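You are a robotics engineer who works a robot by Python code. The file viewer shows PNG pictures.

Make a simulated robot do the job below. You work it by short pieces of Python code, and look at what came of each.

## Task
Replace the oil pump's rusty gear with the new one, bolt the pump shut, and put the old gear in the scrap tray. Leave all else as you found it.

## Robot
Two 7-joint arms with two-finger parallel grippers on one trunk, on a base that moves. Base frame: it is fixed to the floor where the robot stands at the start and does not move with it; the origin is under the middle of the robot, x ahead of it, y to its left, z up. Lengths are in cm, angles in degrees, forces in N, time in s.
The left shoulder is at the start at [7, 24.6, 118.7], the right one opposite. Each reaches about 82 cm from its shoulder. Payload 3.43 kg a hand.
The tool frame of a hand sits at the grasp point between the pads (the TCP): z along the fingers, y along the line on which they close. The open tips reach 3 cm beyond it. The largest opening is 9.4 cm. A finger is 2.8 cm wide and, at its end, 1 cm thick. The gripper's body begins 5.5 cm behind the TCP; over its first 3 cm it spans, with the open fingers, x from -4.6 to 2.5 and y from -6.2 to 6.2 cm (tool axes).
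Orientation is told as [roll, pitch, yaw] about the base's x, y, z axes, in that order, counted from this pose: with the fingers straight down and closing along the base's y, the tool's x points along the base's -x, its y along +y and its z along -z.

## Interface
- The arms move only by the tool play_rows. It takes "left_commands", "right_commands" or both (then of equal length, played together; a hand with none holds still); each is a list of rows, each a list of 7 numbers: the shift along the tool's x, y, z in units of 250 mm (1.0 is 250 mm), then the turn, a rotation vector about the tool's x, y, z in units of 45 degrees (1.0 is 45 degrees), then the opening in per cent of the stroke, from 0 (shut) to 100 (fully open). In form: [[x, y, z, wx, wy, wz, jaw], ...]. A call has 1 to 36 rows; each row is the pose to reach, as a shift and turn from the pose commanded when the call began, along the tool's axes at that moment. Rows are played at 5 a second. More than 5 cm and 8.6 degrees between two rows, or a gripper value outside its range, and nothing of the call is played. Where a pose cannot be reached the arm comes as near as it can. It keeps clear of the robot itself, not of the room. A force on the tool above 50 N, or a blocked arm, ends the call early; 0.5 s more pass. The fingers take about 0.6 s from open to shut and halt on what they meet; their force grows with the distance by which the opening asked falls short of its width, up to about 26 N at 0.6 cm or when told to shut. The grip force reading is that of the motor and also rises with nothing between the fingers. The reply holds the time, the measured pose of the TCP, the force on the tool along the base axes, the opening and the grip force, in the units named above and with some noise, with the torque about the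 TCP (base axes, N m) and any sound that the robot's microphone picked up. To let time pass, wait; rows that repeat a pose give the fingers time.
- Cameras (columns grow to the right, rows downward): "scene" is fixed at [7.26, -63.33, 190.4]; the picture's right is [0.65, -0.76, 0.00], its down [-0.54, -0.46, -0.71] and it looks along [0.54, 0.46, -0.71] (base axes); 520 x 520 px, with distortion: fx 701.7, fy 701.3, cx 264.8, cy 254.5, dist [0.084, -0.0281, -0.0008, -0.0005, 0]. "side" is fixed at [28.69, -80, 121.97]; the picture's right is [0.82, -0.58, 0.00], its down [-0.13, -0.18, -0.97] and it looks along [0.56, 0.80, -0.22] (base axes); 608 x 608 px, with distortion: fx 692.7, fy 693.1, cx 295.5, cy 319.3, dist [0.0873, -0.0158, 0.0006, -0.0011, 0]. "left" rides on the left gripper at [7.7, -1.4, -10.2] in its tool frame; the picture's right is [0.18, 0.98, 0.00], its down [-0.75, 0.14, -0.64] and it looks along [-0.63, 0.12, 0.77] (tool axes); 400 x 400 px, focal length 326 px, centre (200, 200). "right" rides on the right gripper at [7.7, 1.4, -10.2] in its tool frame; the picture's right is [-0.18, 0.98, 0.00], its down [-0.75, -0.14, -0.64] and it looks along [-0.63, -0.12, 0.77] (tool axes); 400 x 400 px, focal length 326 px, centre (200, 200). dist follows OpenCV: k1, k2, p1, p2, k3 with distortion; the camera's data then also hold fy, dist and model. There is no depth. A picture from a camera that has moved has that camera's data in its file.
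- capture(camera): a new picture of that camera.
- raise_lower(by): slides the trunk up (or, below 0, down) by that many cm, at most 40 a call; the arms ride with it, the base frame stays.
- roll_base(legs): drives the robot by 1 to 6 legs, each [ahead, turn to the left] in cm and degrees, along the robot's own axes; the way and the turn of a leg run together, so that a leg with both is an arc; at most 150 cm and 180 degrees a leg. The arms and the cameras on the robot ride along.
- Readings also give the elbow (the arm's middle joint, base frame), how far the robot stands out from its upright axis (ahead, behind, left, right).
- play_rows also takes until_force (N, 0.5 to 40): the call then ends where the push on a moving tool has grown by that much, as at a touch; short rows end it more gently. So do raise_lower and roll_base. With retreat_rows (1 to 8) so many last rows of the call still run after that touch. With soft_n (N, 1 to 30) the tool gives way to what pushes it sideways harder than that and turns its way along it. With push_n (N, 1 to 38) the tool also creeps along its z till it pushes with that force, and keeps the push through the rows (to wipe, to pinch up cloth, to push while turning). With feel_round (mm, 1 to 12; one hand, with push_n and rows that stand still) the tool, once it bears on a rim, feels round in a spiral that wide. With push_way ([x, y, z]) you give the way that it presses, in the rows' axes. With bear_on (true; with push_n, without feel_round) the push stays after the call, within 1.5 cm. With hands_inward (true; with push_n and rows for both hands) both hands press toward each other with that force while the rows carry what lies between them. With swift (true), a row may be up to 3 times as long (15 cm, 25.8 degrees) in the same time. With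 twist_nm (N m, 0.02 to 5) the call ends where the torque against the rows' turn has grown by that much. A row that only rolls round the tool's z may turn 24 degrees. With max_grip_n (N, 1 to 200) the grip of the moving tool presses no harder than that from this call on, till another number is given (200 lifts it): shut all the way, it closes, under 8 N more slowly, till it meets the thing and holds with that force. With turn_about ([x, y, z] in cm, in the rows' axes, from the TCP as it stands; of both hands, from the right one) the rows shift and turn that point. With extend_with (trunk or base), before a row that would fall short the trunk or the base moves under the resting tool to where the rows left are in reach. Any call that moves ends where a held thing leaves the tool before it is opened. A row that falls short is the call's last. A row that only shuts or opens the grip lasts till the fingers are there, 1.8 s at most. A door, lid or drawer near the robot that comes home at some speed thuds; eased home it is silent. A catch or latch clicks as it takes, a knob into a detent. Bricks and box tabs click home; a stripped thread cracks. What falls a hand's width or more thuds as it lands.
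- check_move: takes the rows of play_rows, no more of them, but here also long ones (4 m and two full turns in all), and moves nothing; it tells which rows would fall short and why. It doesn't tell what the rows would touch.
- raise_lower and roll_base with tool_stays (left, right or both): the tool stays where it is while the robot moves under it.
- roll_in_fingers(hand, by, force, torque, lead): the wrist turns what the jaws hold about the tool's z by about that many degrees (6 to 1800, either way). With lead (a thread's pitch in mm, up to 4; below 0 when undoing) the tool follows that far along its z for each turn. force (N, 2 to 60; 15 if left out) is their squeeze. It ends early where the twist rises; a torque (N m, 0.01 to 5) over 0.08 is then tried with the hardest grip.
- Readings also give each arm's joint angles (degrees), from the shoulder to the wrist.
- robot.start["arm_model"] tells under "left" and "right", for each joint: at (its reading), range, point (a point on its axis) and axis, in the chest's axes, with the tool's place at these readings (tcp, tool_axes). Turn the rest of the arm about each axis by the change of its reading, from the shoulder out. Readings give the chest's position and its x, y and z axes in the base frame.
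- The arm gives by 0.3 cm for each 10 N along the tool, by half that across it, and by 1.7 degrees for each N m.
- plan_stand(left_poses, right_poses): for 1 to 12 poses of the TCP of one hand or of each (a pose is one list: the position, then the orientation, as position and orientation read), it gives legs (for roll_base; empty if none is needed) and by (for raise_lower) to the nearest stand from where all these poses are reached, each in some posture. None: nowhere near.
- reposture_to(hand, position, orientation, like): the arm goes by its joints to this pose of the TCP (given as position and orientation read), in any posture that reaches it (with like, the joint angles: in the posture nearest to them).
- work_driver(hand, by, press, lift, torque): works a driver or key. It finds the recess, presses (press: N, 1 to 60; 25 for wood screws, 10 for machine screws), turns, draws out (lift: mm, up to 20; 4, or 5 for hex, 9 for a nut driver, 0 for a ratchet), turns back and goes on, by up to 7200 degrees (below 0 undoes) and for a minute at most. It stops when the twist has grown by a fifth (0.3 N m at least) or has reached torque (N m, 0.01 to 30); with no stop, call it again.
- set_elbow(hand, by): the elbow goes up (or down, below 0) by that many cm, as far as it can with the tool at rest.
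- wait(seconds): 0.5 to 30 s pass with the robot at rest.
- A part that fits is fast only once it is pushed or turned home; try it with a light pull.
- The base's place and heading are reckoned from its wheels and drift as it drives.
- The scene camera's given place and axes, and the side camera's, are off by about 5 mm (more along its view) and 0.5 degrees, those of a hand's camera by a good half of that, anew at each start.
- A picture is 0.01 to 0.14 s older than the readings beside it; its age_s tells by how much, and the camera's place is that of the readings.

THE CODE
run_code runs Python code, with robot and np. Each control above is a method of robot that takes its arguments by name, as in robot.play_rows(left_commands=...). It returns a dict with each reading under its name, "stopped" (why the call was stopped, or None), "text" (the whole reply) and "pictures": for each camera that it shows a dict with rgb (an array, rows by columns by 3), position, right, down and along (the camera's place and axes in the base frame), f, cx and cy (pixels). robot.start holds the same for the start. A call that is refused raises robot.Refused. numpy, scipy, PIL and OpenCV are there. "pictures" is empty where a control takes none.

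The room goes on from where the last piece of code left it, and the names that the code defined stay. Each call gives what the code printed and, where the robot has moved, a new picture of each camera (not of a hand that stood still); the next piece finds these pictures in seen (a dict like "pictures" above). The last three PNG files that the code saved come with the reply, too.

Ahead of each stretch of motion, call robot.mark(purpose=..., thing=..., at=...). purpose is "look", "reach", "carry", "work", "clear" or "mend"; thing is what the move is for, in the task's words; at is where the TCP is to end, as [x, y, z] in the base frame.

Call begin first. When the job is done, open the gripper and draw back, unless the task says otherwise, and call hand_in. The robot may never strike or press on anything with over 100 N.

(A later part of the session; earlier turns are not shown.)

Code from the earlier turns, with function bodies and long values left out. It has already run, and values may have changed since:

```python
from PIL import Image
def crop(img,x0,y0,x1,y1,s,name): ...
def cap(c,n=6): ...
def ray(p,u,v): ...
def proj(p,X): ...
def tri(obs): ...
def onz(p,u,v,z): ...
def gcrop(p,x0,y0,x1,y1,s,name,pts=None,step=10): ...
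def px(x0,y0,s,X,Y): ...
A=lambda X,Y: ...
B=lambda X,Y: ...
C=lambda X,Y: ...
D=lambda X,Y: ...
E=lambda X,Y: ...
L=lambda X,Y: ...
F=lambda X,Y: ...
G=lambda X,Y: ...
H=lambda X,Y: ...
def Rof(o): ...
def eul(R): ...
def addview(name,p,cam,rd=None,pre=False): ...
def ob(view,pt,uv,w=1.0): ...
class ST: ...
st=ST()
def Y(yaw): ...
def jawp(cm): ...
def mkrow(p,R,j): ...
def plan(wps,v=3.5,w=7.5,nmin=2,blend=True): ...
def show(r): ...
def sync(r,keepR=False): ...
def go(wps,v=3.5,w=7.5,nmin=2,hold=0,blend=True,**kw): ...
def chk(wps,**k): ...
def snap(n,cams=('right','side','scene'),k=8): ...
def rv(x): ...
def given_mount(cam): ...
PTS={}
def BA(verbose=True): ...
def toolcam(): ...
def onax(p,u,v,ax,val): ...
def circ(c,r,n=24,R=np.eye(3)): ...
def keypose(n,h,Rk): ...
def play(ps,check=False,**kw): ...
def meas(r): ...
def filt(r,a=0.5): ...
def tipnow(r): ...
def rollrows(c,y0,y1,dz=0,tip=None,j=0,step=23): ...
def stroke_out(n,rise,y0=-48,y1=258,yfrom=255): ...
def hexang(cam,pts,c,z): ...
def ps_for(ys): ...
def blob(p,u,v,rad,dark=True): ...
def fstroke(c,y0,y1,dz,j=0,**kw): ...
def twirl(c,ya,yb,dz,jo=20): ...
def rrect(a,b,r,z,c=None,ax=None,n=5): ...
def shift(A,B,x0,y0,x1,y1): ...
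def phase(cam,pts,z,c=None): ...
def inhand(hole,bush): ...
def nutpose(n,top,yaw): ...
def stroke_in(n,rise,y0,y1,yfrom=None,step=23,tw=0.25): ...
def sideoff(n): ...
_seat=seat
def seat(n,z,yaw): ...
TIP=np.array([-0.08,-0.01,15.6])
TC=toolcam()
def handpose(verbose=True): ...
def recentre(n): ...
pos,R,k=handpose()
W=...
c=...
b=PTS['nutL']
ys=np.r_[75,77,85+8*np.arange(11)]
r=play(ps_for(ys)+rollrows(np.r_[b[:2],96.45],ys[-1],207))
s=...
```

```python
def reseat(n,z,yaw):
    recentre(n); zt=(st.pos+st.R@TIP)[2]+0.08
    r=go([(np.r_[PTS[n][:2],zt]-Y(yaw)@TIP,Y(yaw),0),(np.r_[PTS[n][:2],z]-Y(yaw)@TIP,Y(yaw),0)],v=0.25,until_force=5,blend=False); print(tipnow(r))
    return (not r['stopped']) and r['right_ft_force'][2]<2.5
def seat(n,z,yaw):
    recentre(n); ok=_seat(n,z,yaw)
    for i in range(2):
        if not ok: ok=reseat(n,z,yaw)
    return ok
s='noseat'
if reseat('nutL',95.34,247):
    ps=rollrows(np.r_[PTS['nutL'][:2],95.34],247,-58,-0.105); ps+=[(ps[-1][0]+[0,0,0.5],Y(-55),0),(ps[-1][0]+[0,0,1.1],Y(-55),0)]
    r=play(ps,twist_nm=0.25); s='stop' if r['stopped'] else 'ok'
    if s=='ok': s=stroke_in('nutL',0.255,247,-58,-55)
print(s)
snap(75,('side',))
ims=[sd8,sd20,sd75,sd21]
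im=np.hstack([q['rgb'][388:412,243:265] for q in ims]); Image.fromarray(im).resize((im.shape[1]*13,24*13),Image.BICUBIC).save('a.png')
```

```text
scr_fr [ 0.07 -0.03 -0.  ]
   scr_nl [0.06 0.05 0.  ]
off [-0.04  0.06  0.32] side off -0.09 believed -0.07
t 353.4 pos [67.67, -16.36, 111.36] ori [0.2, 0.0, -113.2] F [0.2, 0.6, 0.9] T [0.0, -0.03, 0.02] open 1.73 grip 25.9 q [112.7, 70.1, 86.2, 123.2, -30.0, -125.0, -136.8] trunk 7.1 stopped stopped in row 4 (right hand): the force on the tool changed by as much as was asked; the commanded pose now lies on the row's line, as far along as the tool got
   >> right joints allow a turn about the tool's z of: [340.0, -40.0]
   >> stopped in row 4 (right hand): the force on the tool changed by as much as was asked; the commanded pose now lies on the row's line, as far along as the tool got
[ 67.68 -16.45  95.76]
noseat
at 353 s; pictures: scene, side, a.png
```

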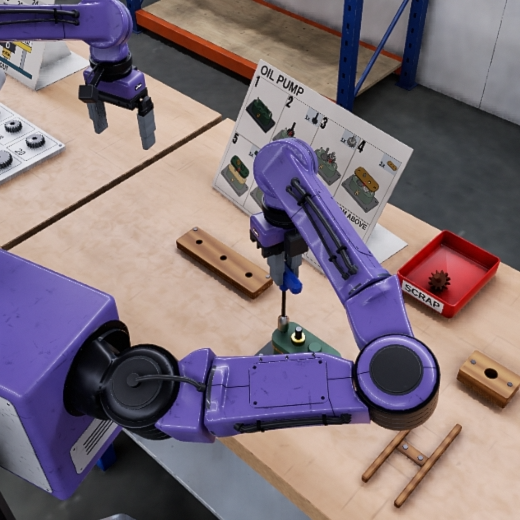

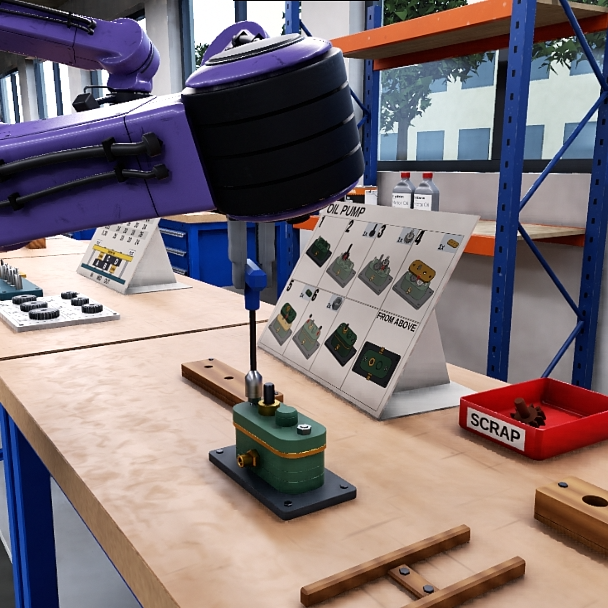

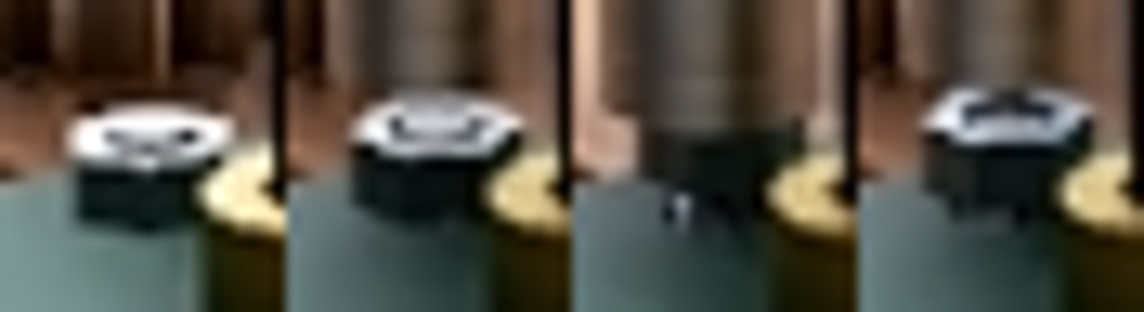

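```python
def reseat(n,z,yaw):
    recentre(n); t=st.pos+st.R@TIP; off=(t-PTS[n])[:2]; u=-off/max(np.linalg.norm(off),1e-3)
    ps=[(np.r_[PTS[n][:2]+u*k,t[2]+dz]-Y(yaw+dy)@TIP,Y(yaw+dy),0) for k,dz,dy in [(0.03,0.0,3),(0.08,-0.1,0),(0.12,-0.2,-3),(0.06,-0.3,-3),(0.03,-0.35,-3)]]
    r=play(ps,until_force=10); print(tipnow(r))
    return (not r['stopped']) and r['right_ft_force'][2]<2 and tipnow(r)[2]<t[2]-0.15
s='noseat'
if reseat('nutL',95.34,247):
    ps=rollrows(np.r_[PTS['nutL'][:2],95.34],244,-58,-0.105); ps+=[(ps[-1][0]+[0,0,0.5],Y(-55),0),(ps[-1][0]+[0,0,1.1],Y(-55),0)]
    r=play(ps,twist_nm=0.25); s='stop' if r['stopped'] else 'ok'
    if s=='ok': s=stroke_in('nutL',0.255,247,-58,-55)
print(s)
snap(76,('side',))
ims=[sd8,sd20,sd76,sd21]
im=np.hstack([q['rgb'][388:412,243:265] for q in ims]); Image.fromarray(im).resize((im.shape[1]*13,24*13),Image.BICUBIC).save('a.png')
```

```text
scr_fr [-0.02  0.04 -0.  ]
   scr_nl [-0.04  0.1   0.  ]
off [-0.03  0.08  0.31] side off -0.08 believed -0.07
t 354.6 pos [67.58, -16.46, 110.92] ori [0.0, 0.3, -115.6] F [0.8, 0.5, -0.9] T [0.08, -0.03, 0.03] open 1.73 grip 26.4 q [112.8, 70.8, 85.6, 123.6, -31.0, -124.0, -135.5] trunk 7.1 stopped None
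   >> right joints allow a turn about the tool's z of: [340.0, -40.0]
[ 67.57 -16.45  95.32]
t 358.5 pos [67.47, -16.49, 111.75] ori [-0.1, -0.1, -54.8] F [0.4, 0.4, -0.8] T [0.01, 0.02, 0.0] open 1.73 grip 26.3 q [158.7, 58.7, 35.7, 123.1, -29.2, -100.0, 143.9] trunk 7.1 stopped None
   >> right joints allow a turn about the tool's z of: [40.0, -360.0]
t 362.1 pos [67.6, -16.47, 111.61] ori [0.1, -0.1, -112.8] F [-0.7, -0.1, -1.9] T [-0.02, 0.0, -0.03] open 1.73 grip 25.9 q [112.5, 70.3, 87.1, 123.0, -29.1, -126.2, -136.6] trunk 7.1 stopped None
   >> right joints allow a turn about the tool's z of: [340.0, -40.0]
[ 67.57 -16.58  96.01]
   scr_fr [ 0.06 -0.02 -0.  ]
   scr_nl [0.09 0.07 0.  ]
off [ 0.04 -0.18  0.62] side off 0.14 believed 0.14
t 363.3 pos [67.68, -16.37, 111.02] ori [-0.2, 0.1, -112.8] F [0.2, -0.7, -1.5] T [-0.11, -0.08, 0.01] open 1.73 grip 25.1 q [111.5, 70.6, 86.9, 123.4, -30.6, -124.7, -137.5] trunk 7.1 stopped None
   >> right joints allow a turn about the tool's z of: [340.0, -40.0]
tip [ 67.6  -16.39  95.42]
t 367.3 pos [67.67, -16.29, 111.91] ori [0.1, 0.1, -55.1] F [0.8, 0.9, -0.9] T [0.0, 0.02, -0.02] open 1.73 grip 25.9 q [156.5, 59.9, 38.2, 123.0, -29.4, -101.4, 145.6] trunk 7.1 stopped None
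   >> right joints allow a turn about the tool's z of: [40.0, -360.0]
[ 67.71 -16.32  96.31]
ok
at 367 s; pictures: scene, right, side, a.png
```

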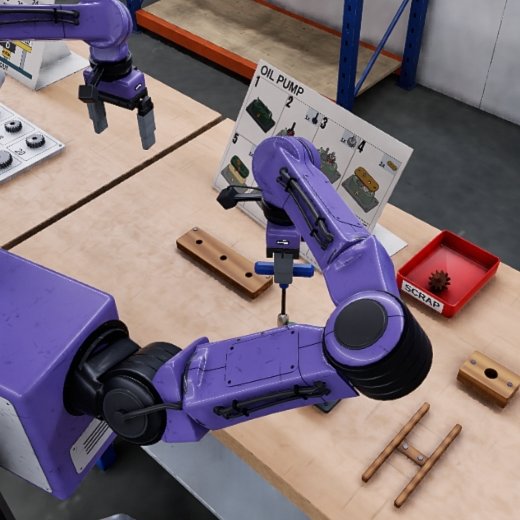

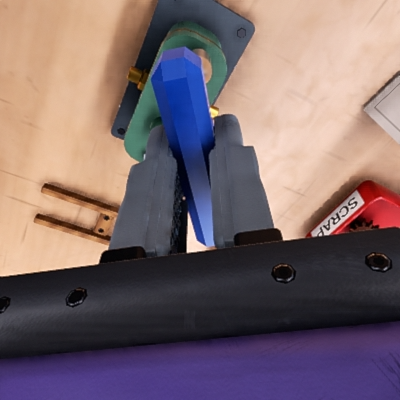

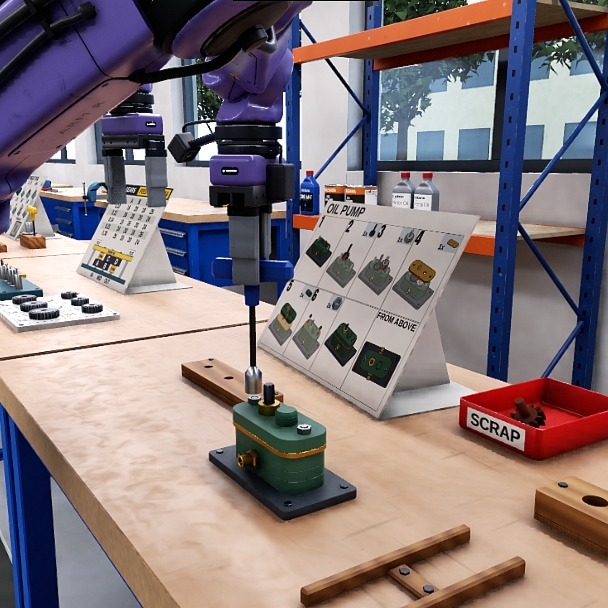

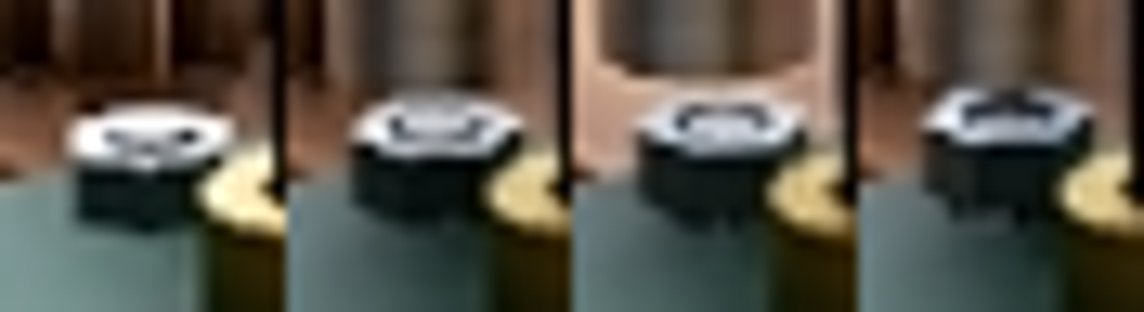

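```python
filt(st.r,0.4)
s=stroke_in('nutL',0.145,247,-58,-55); print(s)
if s=='ok':
    filt(st.r,0.3)
    r=play(rollrows(np.r_[PTS['nutL'][:2],96.04],-55,187,-0.1)); print(tipnow(r)); filt(r,0.3)
    if seat('nutL',95.0,187):
        c=np.r_[PTS['nutL'][:2],95.0]
        ys=np.r_[180,168,155,143,np.arange(133,-10,-5)]
        r=play([(c+[0,0,0.125*(y-187)/360]-Y(y)@TIP,Y(y),0) for y in ys],twist_nm=0.15)
snap(77,('side','right')); gcrop(sd77,235,375,320,440,12,'a.png')
```

```text
t 370.9 pos [67.75, -16.37, 111.73] ori [0.0, -0.1, -113.3] F [0.0, -0.4, -1.7] T [0.03, -0.04, 0.02] open 1.73 grip 25.8 q [111.1, 70.1, 88.4, 122.9, -29.2, -126.4, -135.9] trunk 7.1 stopped None
   >> right joints allow a turn about the tool's z of: [340.0, -40.0]
[ 67.7  -16.46  96.13]
   scr_fr [ 0.    0.07 -0.  ]
   scr_nl [-0.    0.11  0.  ]
off [0.03 0.06 0.66] side off 0.03 believed -0.01
t 371.9 pos [67.77, -16.29, 110.68] ori [0.1, 0.2, -112.7] F [1.0, -0.7, -1.1] T [0.08, -0.02, -0.01] open 1.73 grip 26.1 q [109.8, 70.8, 88.2, 123.7, -31.2, -124.9, -137.5] trunk 7.1 stopped None
   >> right joints allow a turn about the tool's z of: [340.0, -40.0]
tip [ 67.78 -16.32  95.08]
t 375.9 pos [67.36, -16.51, 111.73] ori [-0.2, -0.1, -54.6] F [0.3, 0.8, -0.1] T [0.0, 0.02, -0.01] open 1.73 grip 26.1 q [154.0, 61.8, 41.5, 123.3, -29.6, -104.4, 147.6] trunk 7.1 stopped None
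   >> right joints allow a turn about the tool's z of: [40.0, -360.0]
[ 67.37 -16.63  96.13]
ok
t 378.9 pos [67.47, -16.37, 111.48] ori [-0.4, 0.2, -173.1] F [0.4, 0.1, -1.3] T [0.01, 0.02, 0.01] open 1.73 grip 26.0 q [115.9, 70.7, 83.2, 123.4, -30.1, -123.6, -78.5] trunk 7.1 stopped None
   >> right joints allow a turn about the tool's z of: [280.0, -100.0]
[ 67.43 -16.26  95.88]
off [-0.05  0.06  0.47] side off -0.03 believed -0.07
t 380.0 pos [67.8, -16.51, 110.7] ori [-0.3, -0.2, -172.6] F [-0.2, 0.0, -1.5] T [0.03, -0.01, 0.01] open 1.73 grip 26.3 q [114.9, 70.6, 82.7, 123.3, -31.5, -122.6, -79.7] trunk 7.1 stopped None
   >> right joints allow a turn about the tool's z of: [280.0, -100.0]
tip [ 67.65 -16.44  95.1 ]
t 384.3 pos [67.46, -16.4, 110.58] ori [-0.3, 0.1, 72.0] F [-0.5, 0.2, -0.4] T [-0.11, -0.06, 0.0] open 1.73 grip 25.8 q [130.8, 69.3, 65.5, 124.2, -32.8, -115.4, 30.6] trunk 7.1 stopped stopped in row 19 (right hand): the torque grew by the amount asked; the commanded pose is now the measured one
   >> right joints allow a turn about the tool's z of: [170.0, -240.0]
   >> stopped in row 19 (right hand): the torque grew by the amount asked; the commanded pose is now the measured one
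at 384 s; pictures: scene, right, side, a.png
```

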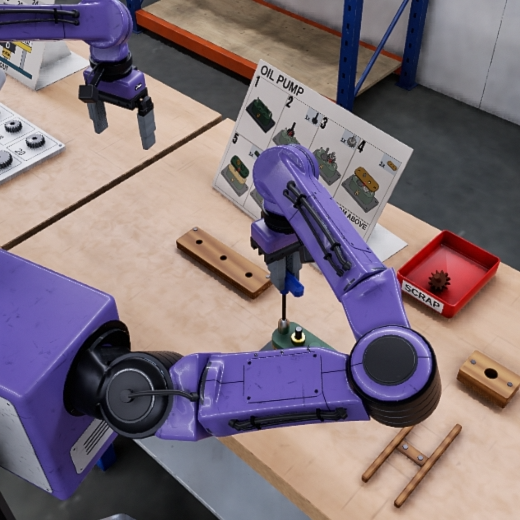

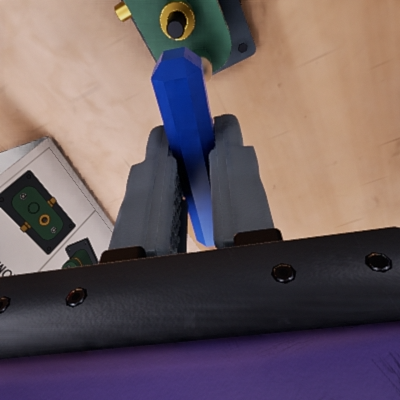

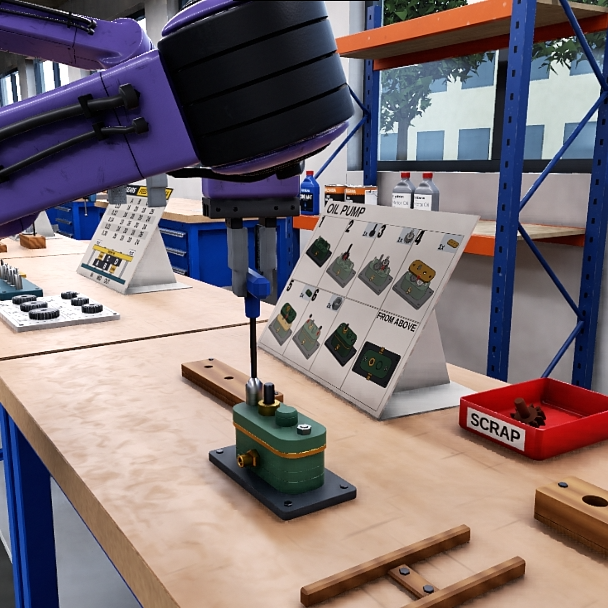

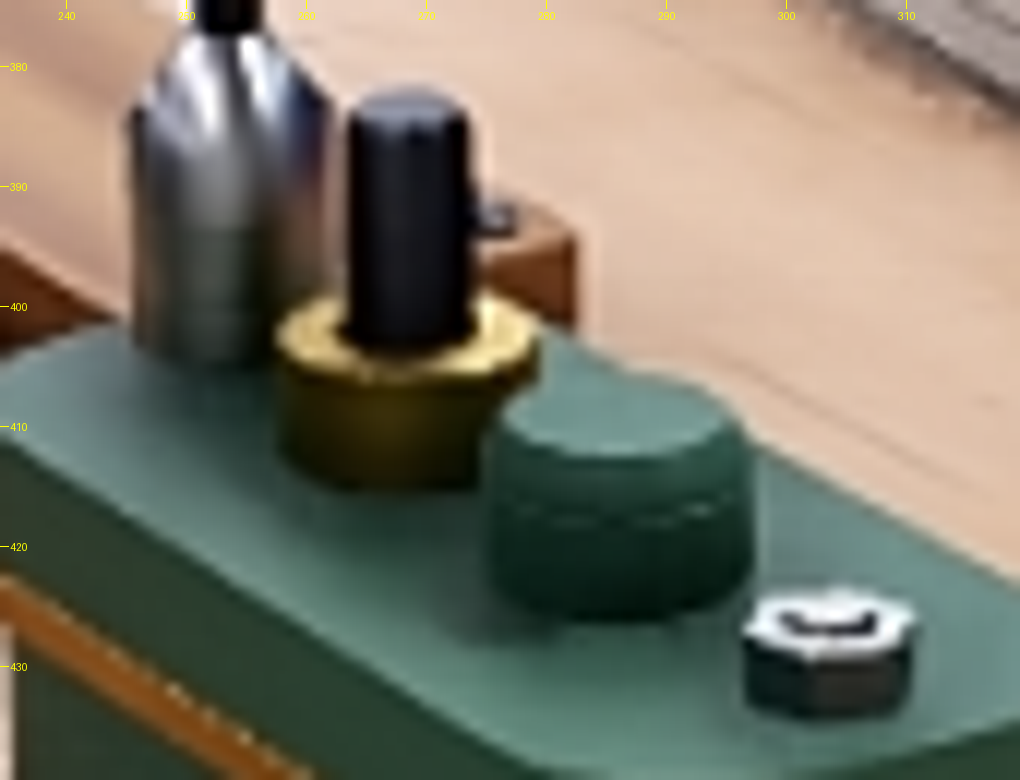

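```python
c=np.r_[PTS['nutL'][:2],94.95]; y=72
for i in range(4):
    y-=2.5
    r=play([(c-Y(y)@TIP,Y(y),0)])
    if r['stopped'] or r['right_wrist_torque'][2]>0.6 or r['right_opening']>1.85: break
```

```text
t 384.9 pos [67.56, -16.63, 110.46] ori [0.2, -0.3, 69.8] F [-0.9, 0.3, -0.8] T [-0.01, 0.01, 0.05] open 1.73 grip 26.0 q [131.0, 69.6, 65.1, 123.8, -32.7, -115.1, 32.0] trunk 7.1 stopped None
   >> right joints allow a turn about the tool's z of: [160.0, -240.0]
t 385.9 pos [67.54, -16.6, 110.44] ori [0.1, -0.2, 67.5] F [-0.9, 0.9, -0.4] T [0.16, 0.2, 0.17] open 1.73 grip 25.6 q [131.5, 69.5, 64.5, 123.8, -32.8, -114.8, 34.2] trunk 7.1 stopped None
   >> right joints allow a turn about the tool's z of: [160.0, -220.0]
t 386.6 pos [67.55, -16.62, 110.44] ori [0.2, -0.2, 65.2] F [-1.9, 2.7, -0.2] T [0.26, 0.17, 0.27] open 1.73 grip 26.2 q [131.8, 69.5, 64.1, 123.8, -32.8, -114.6, 36.2] trunk 7.1 stopped None
   >> right joints allow a turn about the tool's z of: [160.0, -220.0]
t 387.1 pos [67.52, -16.66, 110.44] ori [0.3, -0.4, 62.9] F [0.1, 2.1, 0.3] T [0.32, 0.06, 0.31] open 1.73 grip 26.5 q [132.4, 69.7, 63.6, 124.0, -32.9, -114.4, 38.4] trunk 7.1 stopped None
   >> right joints allow a turn about the tool's z of: [160.0, -250.0]
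at 387 s; pictures: scene, right, side
```

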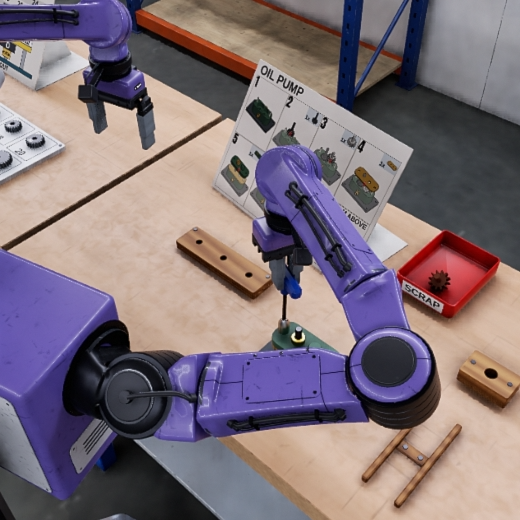

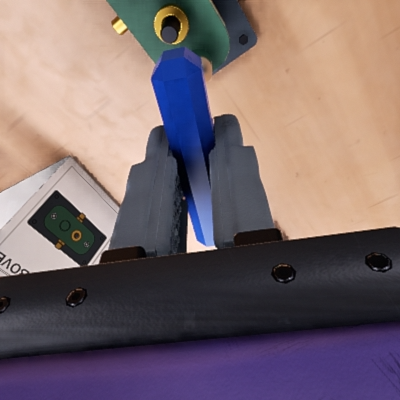

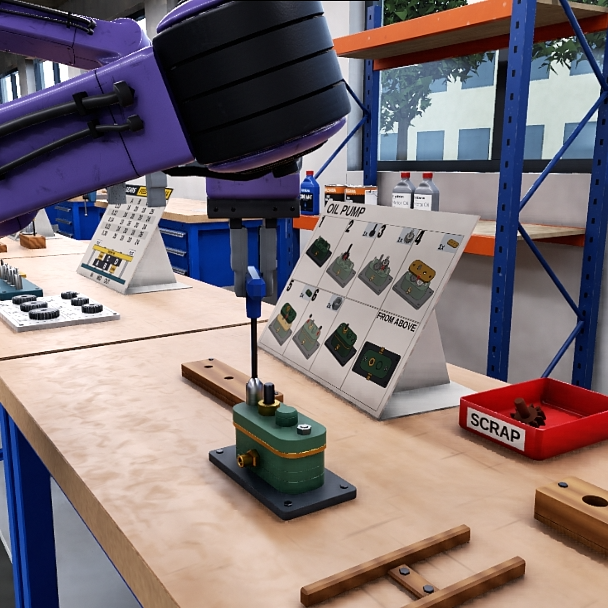

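```python
filt(st.r,0.4)
for i in range(5):
    r=play([(c-Y(y-d)@TIP,Y(y-d),0) for d in (2,4)]); y-=4
    if r['stopped'] or r['right_wrist_torque'][2]>0.8 or r['right_opening']>1.85: break
snap(78,('side','right')); gcrop(sd78,235,375,320,440,12,'a.png'); gcrop(rh78,130,0,290,260,4,'b.png')
```

```text
t 388.0 pos [67.52, -16.59, 110.44] ori [0.1, -0.1, 58.3] F [-0.8, 0.9, 0.2] T [0.18, 0.12, 0.4] open 1.73 grip 25.3 q [133.2, 69.1, 62.6, 123.9, -32.9, -114.0, 42.8] trunk 7.1 stopped None
   >> right joints allow a turn about the tool's z of: [150.0, -250.0]
t 388.8 pos [67.52, -16.58, 110.44] ori [0.1, -0.1, 54.7] F [-2.1, 1.4, 0.1] T [0.17, 0.19, 0.41] open 1.74 grip 26.2 q [133.9, 69.0, 61.8, 123.9, -32.9, -113.7, 46.2] trunk 7.1 stopped None
   >> right joints allow a turn about the tool's z of: [150.0, -230.0]
t 389.7 pos [67.68, -16.55, 110.5] ori [0.0, 0.0, 50.6] F [-1.6, 1.7, -0.4] T [0.19, 0.17, 0.5] open 1.74 grip 25.4 q [134.7, 68.7, 60.9, 123.8, -32.8, -113.3, 50.0] trunk 7.1 stopped None
   >> right joints allow a turn about the tool's z of: [140.0, -260.0]
t 390.4 pos [67.66, -16.55, 110.5] ori [0.0, 0.0, 46.8] F [-2.6, 1.9, -0.2] T [0.2, 0.16, 0.56] open 1.74 grip 25.6 q [135.4, 68.6, 60.1, 123.8, -32.9, -112.9, 53.4] trunk 7.1 stopped None
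   >> right joints allow a turn about the tool's z of: [140.0, -240.0]
t 391.4 pos [67.66, -16.56, 110.5] ori [0.1, 0.1, 42.9] F [-1.6, 1.8, 0.1] T [0.24, 0.1, 0.56] open 1.74 grip 26.3 q [133.9, 68.9, 61.7, 123.9, -33.0, -113.5, 57.9] trunk 7.1 stopped None
   >> right joints allow a turn about the tool's z of: [140.0, -270.0]
at 391 s; pictures: scene, right, side, a.png, b.png
```

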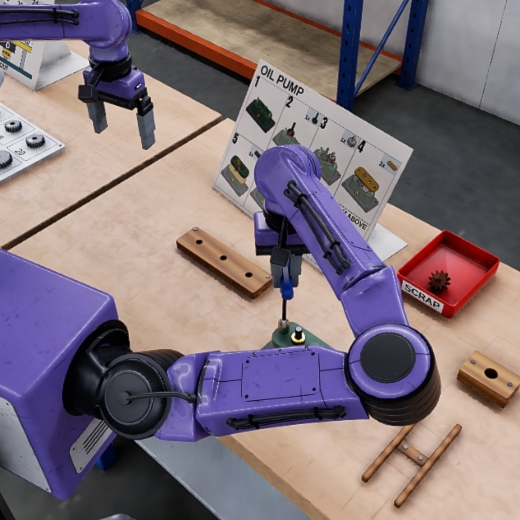

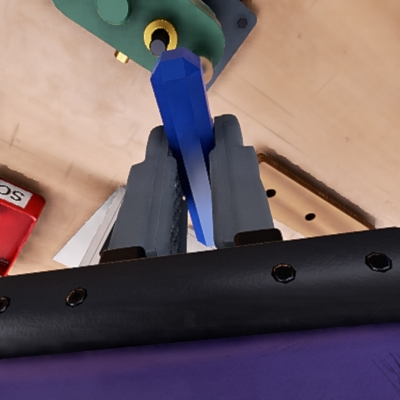

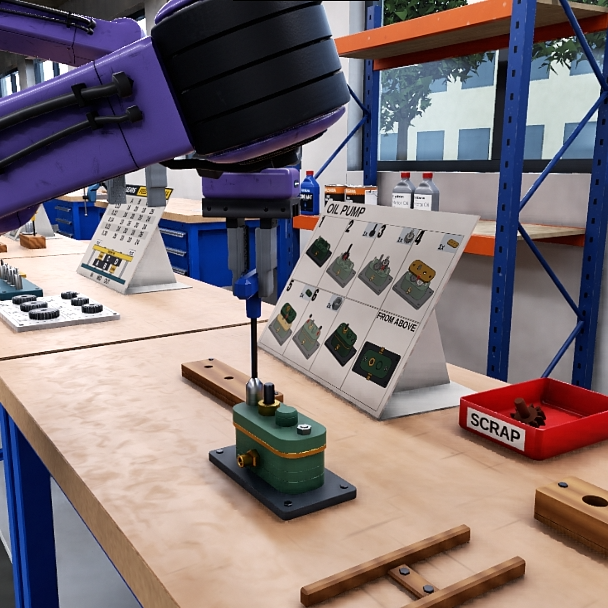

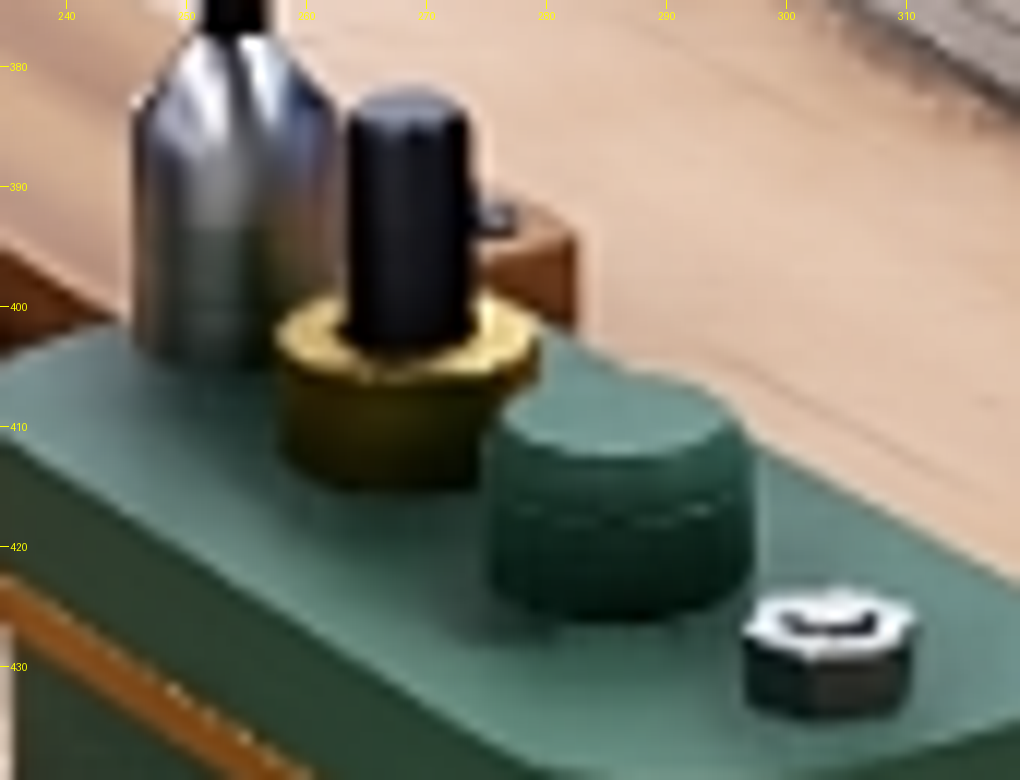

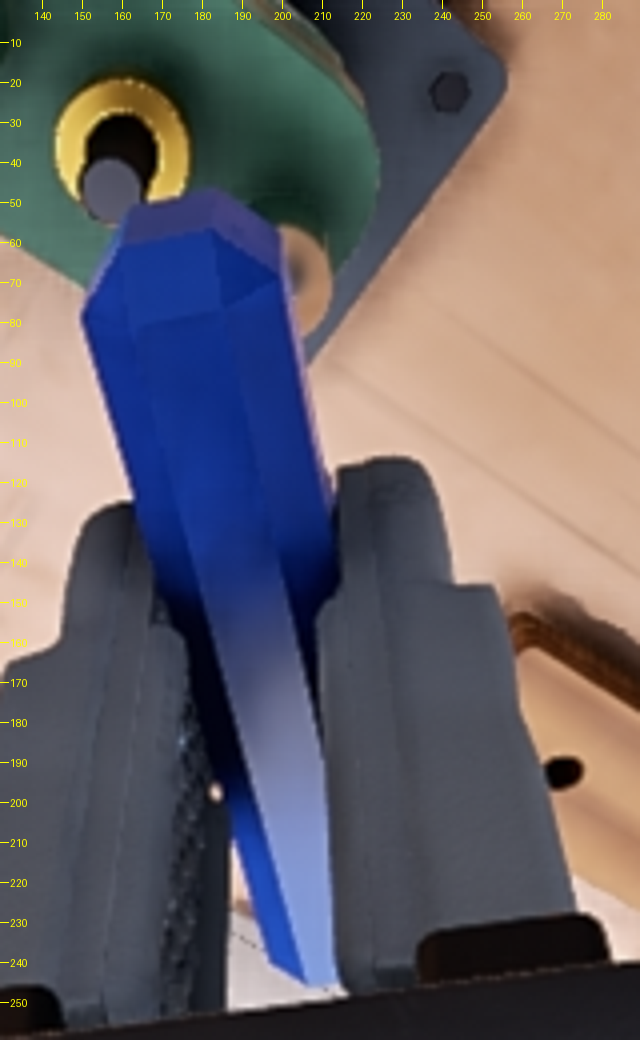

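```python
last=0.56
for i in range(4):
    r=play([(c-Y(y-d)@TIP,Y(y-d),0) for d in (3,7,10)]); y-=10
    T=r['right_wrist_torque'][2]
    if r['stopped'] or T>1.05 or r['right_opening']>1.85 or T<last+0.03: break
    last=T
snap(79,('side','right')); gcrop(sd79,235,375,320,440,12,'a.png'); gcrop(rh79,130,0,290,260,4,'b.png')
```

```text
t 392.5 pos [67.63, -16.55, 110.5] ori [0.1, 0.0, 32.8] F [-1.9, 2.3, 0.7] T [0.19, 0.15, 0.85] open 1.74 grip 25.7 q [135.9, 68.6, 59.6, 124.0, -33.0, -112.6, 67.3] trunk 7.1 stopped None
   >> right joints allow a turn about the tool's z of: [130.0, -280.0]
t 393.5 pos [67.56, -16.42, 110.55] ori [0.0, 0.0, 23.5] F [-1.3, 1.2, -2.8] T [0.14, 0.1, 1.0] open 1.76 grip 25.6 q [137.8, 68.0, 57.5, 124.1, -33.0, -111.7, 76.0] trunk 7.1 stopped None
   >> right joints allow a turn about the tool's z of: [120.0, -290.0]
t 394.7 pos [67.59, -16.38, 110.54] ori [-0.2, 0.1, 13.4] F [-1.2, 1.6, -1.2] T [0.19, 0.09, 0.85] open 1.9 grip 26.0 q [139.7, 67.1, 55.2, 123.8, -32.9, -110.6, 85.4] trunk 7.1 stopped None
   >> right joints allow a turn about the tool's z of: [110.0, -300.0]
at 395 s; pictures: scene, right, side, a.png, b.png
```

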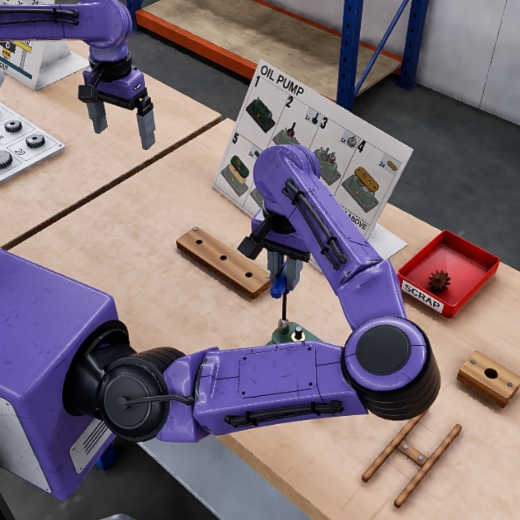

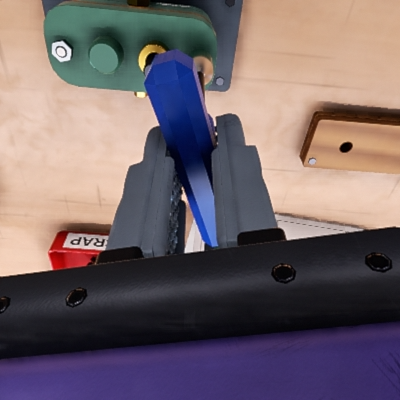

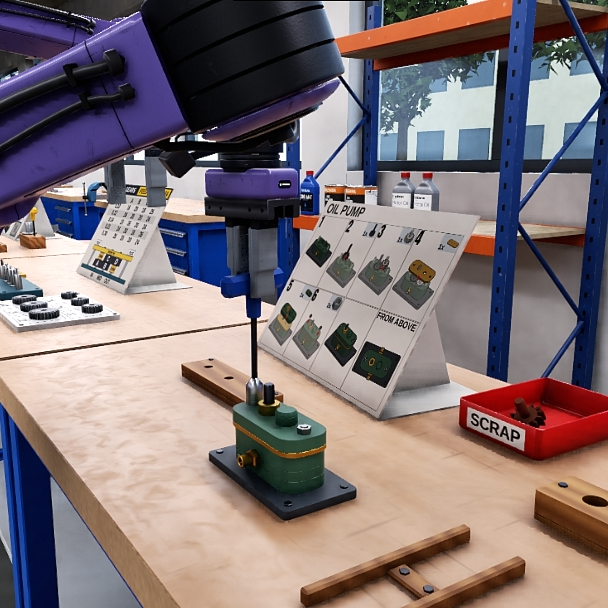

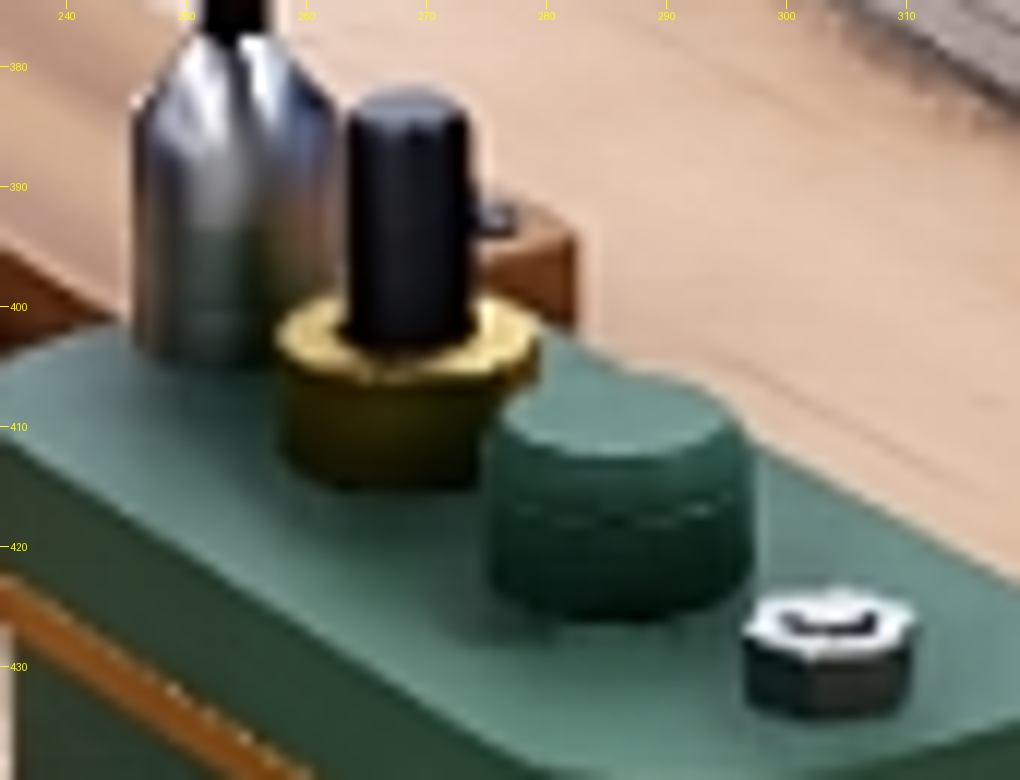

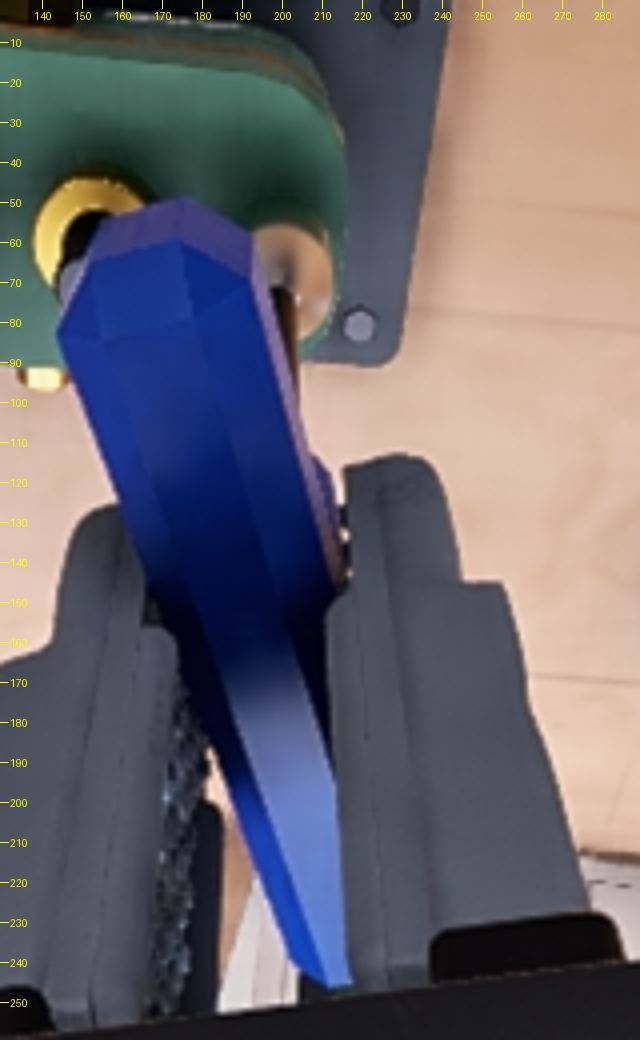

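```python
r=play([(c-Y(yy)@TIP,Y(yy),0) for yy in (16,19,21)]); filt(r,0.5)
snap(80,('right',)); gcrop(rh80,130,0,290,160,6,'a.png')
if r['right_opening']<1.79 and abs(r['right_wrist_torque'][2])<0.15:
    a=PTS['nutL'];b=PTS['nutR']
    robot.mark(purpose='carry',thing='nut driver to the right cover nut',at=list(b+[0,0,16.1]))
    path=[(0,95.3),(0,96.1),(0,97.5),(0,98.8),(0.08,99.7),(0.27,100),(0.5,100),(0.72,99.7),(0.9,98.9),(1,97.9),(1,97.0),(1,96.3),(1,95.95)]
    r=play(ps_for(np.r_[21,21,np.linspace(26,77,9),77,77])); print(tipnow(r)); filt(r,0.4)
    snap(81,('side','right')); gcrop(sd81,235,375,320,440,12,'b.png')
```

```text
t 396.7 pos [67.58, -16.41, 110.54] ori [0.0, -0.3, 20.7] F [0.4, 1.6, -1.7] T [0.11, -0.09, 0.03] open 1.7 grip 26.4 q [137.6, 68.1, 57.9, 124.1, -33.1, -111.8, 79.1] trunk 7.1 stopped None
   >> right joints allow a turn about the tool's z of: [120.0, -290.0]
t 399.9 pos [67.23, -26.8, 111.57] ori [0.3, 0.4, 76.8] F [0.5, -0.7, -0.3] T [0.02, -0.01, -0.01] open 1.7 grip 25.9 q [141.5, 87.5, 59.0, 123.9, -26.3, -134.7, 22.9] trunk 7.1 stopped None
   >> right joints allow a turn about the tool's z of: [150.0, -190.0]
[ 67.15 -26.81  95.97]
at 400 s; pictures: scene, right, side, a.png, b.png
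```

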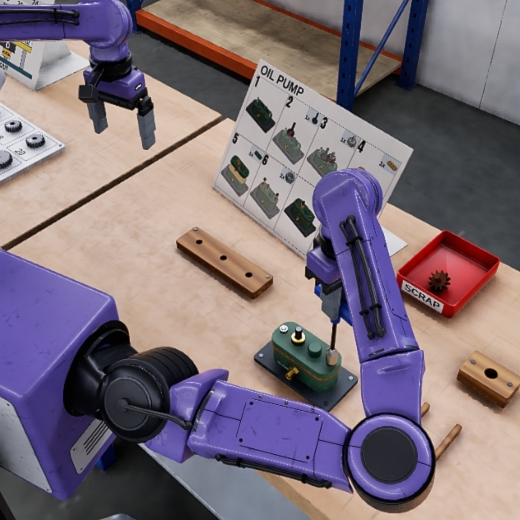

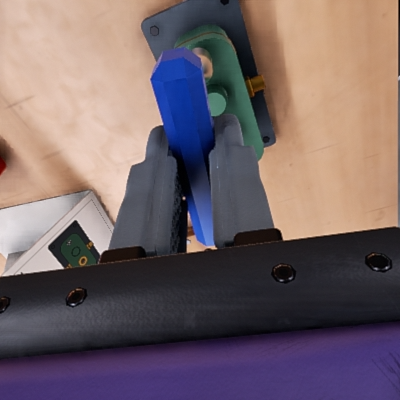

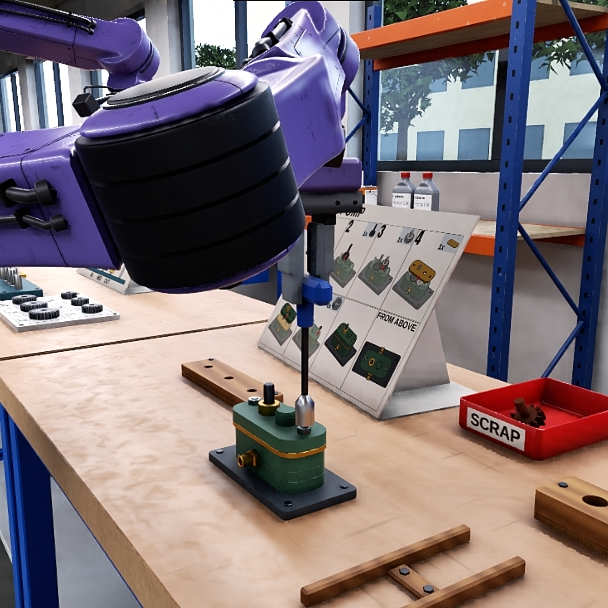

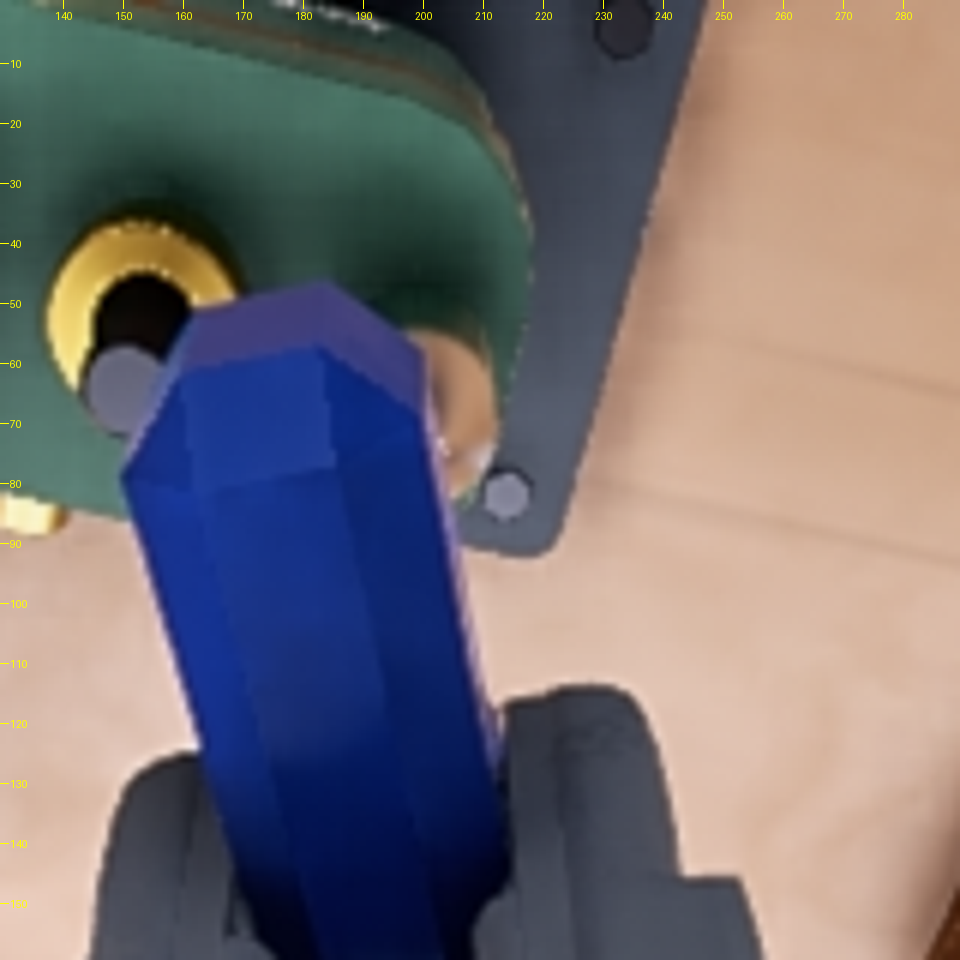

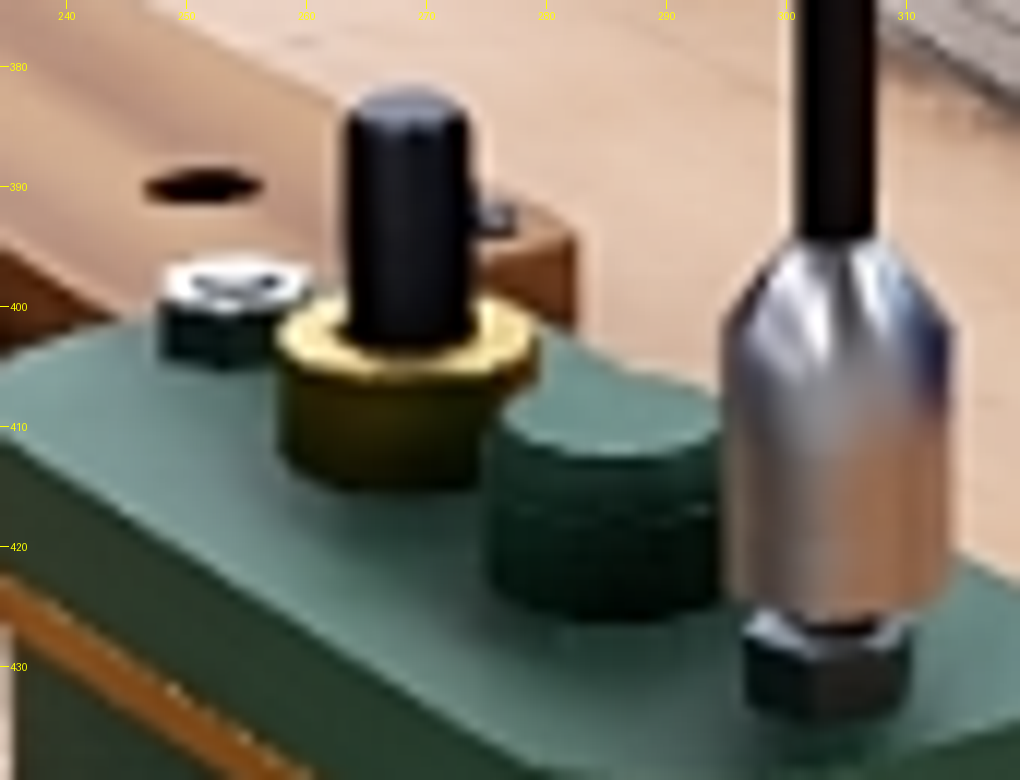

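```python
TIP=np.array([0.0,0.03,15.6])
robot.mark(purpose='work',thing='right cover nut',at=list(PTS['nutR']+[0,0,15.1]))
if seat('nutR',94.98,76):
    c=np.r_[PTS['nutR'][:2],94.98]
    r=play([(c-Y(yy)@TIP,Y(yy),0) for yy in np.arange(70,25,-4)],twist_nm=1.0); y=26 if not r['stopped'] else r['right_orientation'][2]
    for i in range(4):
        if r['right_wrist_torque'][2]>1.0 or r['right_opening']>1.77: break
        y-=3; r=play([(c-Y(y+1.5)@TIP,Y(y+1.5),0),(c-Y(y)@TIP,Y(y),0)])
snap(82,('side','right')); gcrop(sd82,235,375,320,440,12,'a.png'); gcrop(rh82,130,0,290,260,4,'b.png')
```

```text
scr_nl [-0.1  0.1  0. ]
off [-0.16 -0.19  0.48] side off 0.07 believed -0.02
t 401.2 pos [67.2, -26.84, 111.09] ori [0.1, -0.1, 76.5] F [0.1, -0.1, -0.9] T [0.0, -0.03, 0.01] open 1.7 grip 26.0 q [141.1, 88.0, 58.7, 124.4, -28.0, -133.2, 22.0] trunk 7.2 stopped stopped in row 3 (right hand): the force on the tool changed by as much as was asked; the commanded pose now lies on the row's line, as far along as the tool got
   >> right joints allow a turn about the tool's z of: [150.0, -190.0]
   >> stopped in row 3 (right hand): the force on the tool changed by as much as was asked; the commanded pose now lies on the row's line, as far along as the tool got
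tip [ 67.15 -26.8   95.49]
off [-0.01 -0.17  0.03] side off 0.11 believed 0.09
t 402.5 pos [67.14, -26.54, 110.72] ori [-0.2, 0.2, 72.8] F [0.9, -0.2, -1.3] T [-0.09, 0.04, -0.03] open 1.7 grip 26.2 q [141.0, 87.6, 58.2, 124.9, -29.1, -132.2, 25.8] trunk 7.2 stopped None
   >> right joints allow a turn about the tool's z of: [140.0, -190.0]
[ 67.15 -26.6   95.12]
t 407.5 pos [67.1, -26.57, 110.58] ori [-0.2, -0.2, 27.5] F [1.6, -1.0, -0.5] T [-0.08, -0.09, 0.94] open 1.75 grip 25.9 q [142.8, 88.2, 56.3, 125.2, -29.5, -131.9, 70.6] trunk 7.2 stopped None
   >> right joints allow a turn about the tool's z of: [100.0, -240.0]
t 408.3 pos [67.12, -26.53, 110.58] ori [-0.3, 0.0, 24.9] F [1.3, -1.8, 0.6] T [-0.12, 0.02, 0.95] open 1.75 grip 26.3 q [142.8, 87.9, 56.2, 125.1, -29.5, -131.8, 73.3] trunk 7.2 stopped None
   >> right joints allow a turn about the tool's z of: [90.0, -240.0]
t 409.0 pos [67.12, -26.55, 110.58] ori [-0.2, -0.1, 21.8] F [0.0, 0.5, -0.5] T [0.01, -0.01, 1.07] open 1.75 grip 25.3 q [142.9, 88.0, 56.1, 125.1, -29.5, -131.8, 76.4] trunk 7.2 stopped None
   >> right joints allow a turn about the tool's z of: [90.0, -250.0]
at 409 s; pictures: scene, right, side, a.png, b.png
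```

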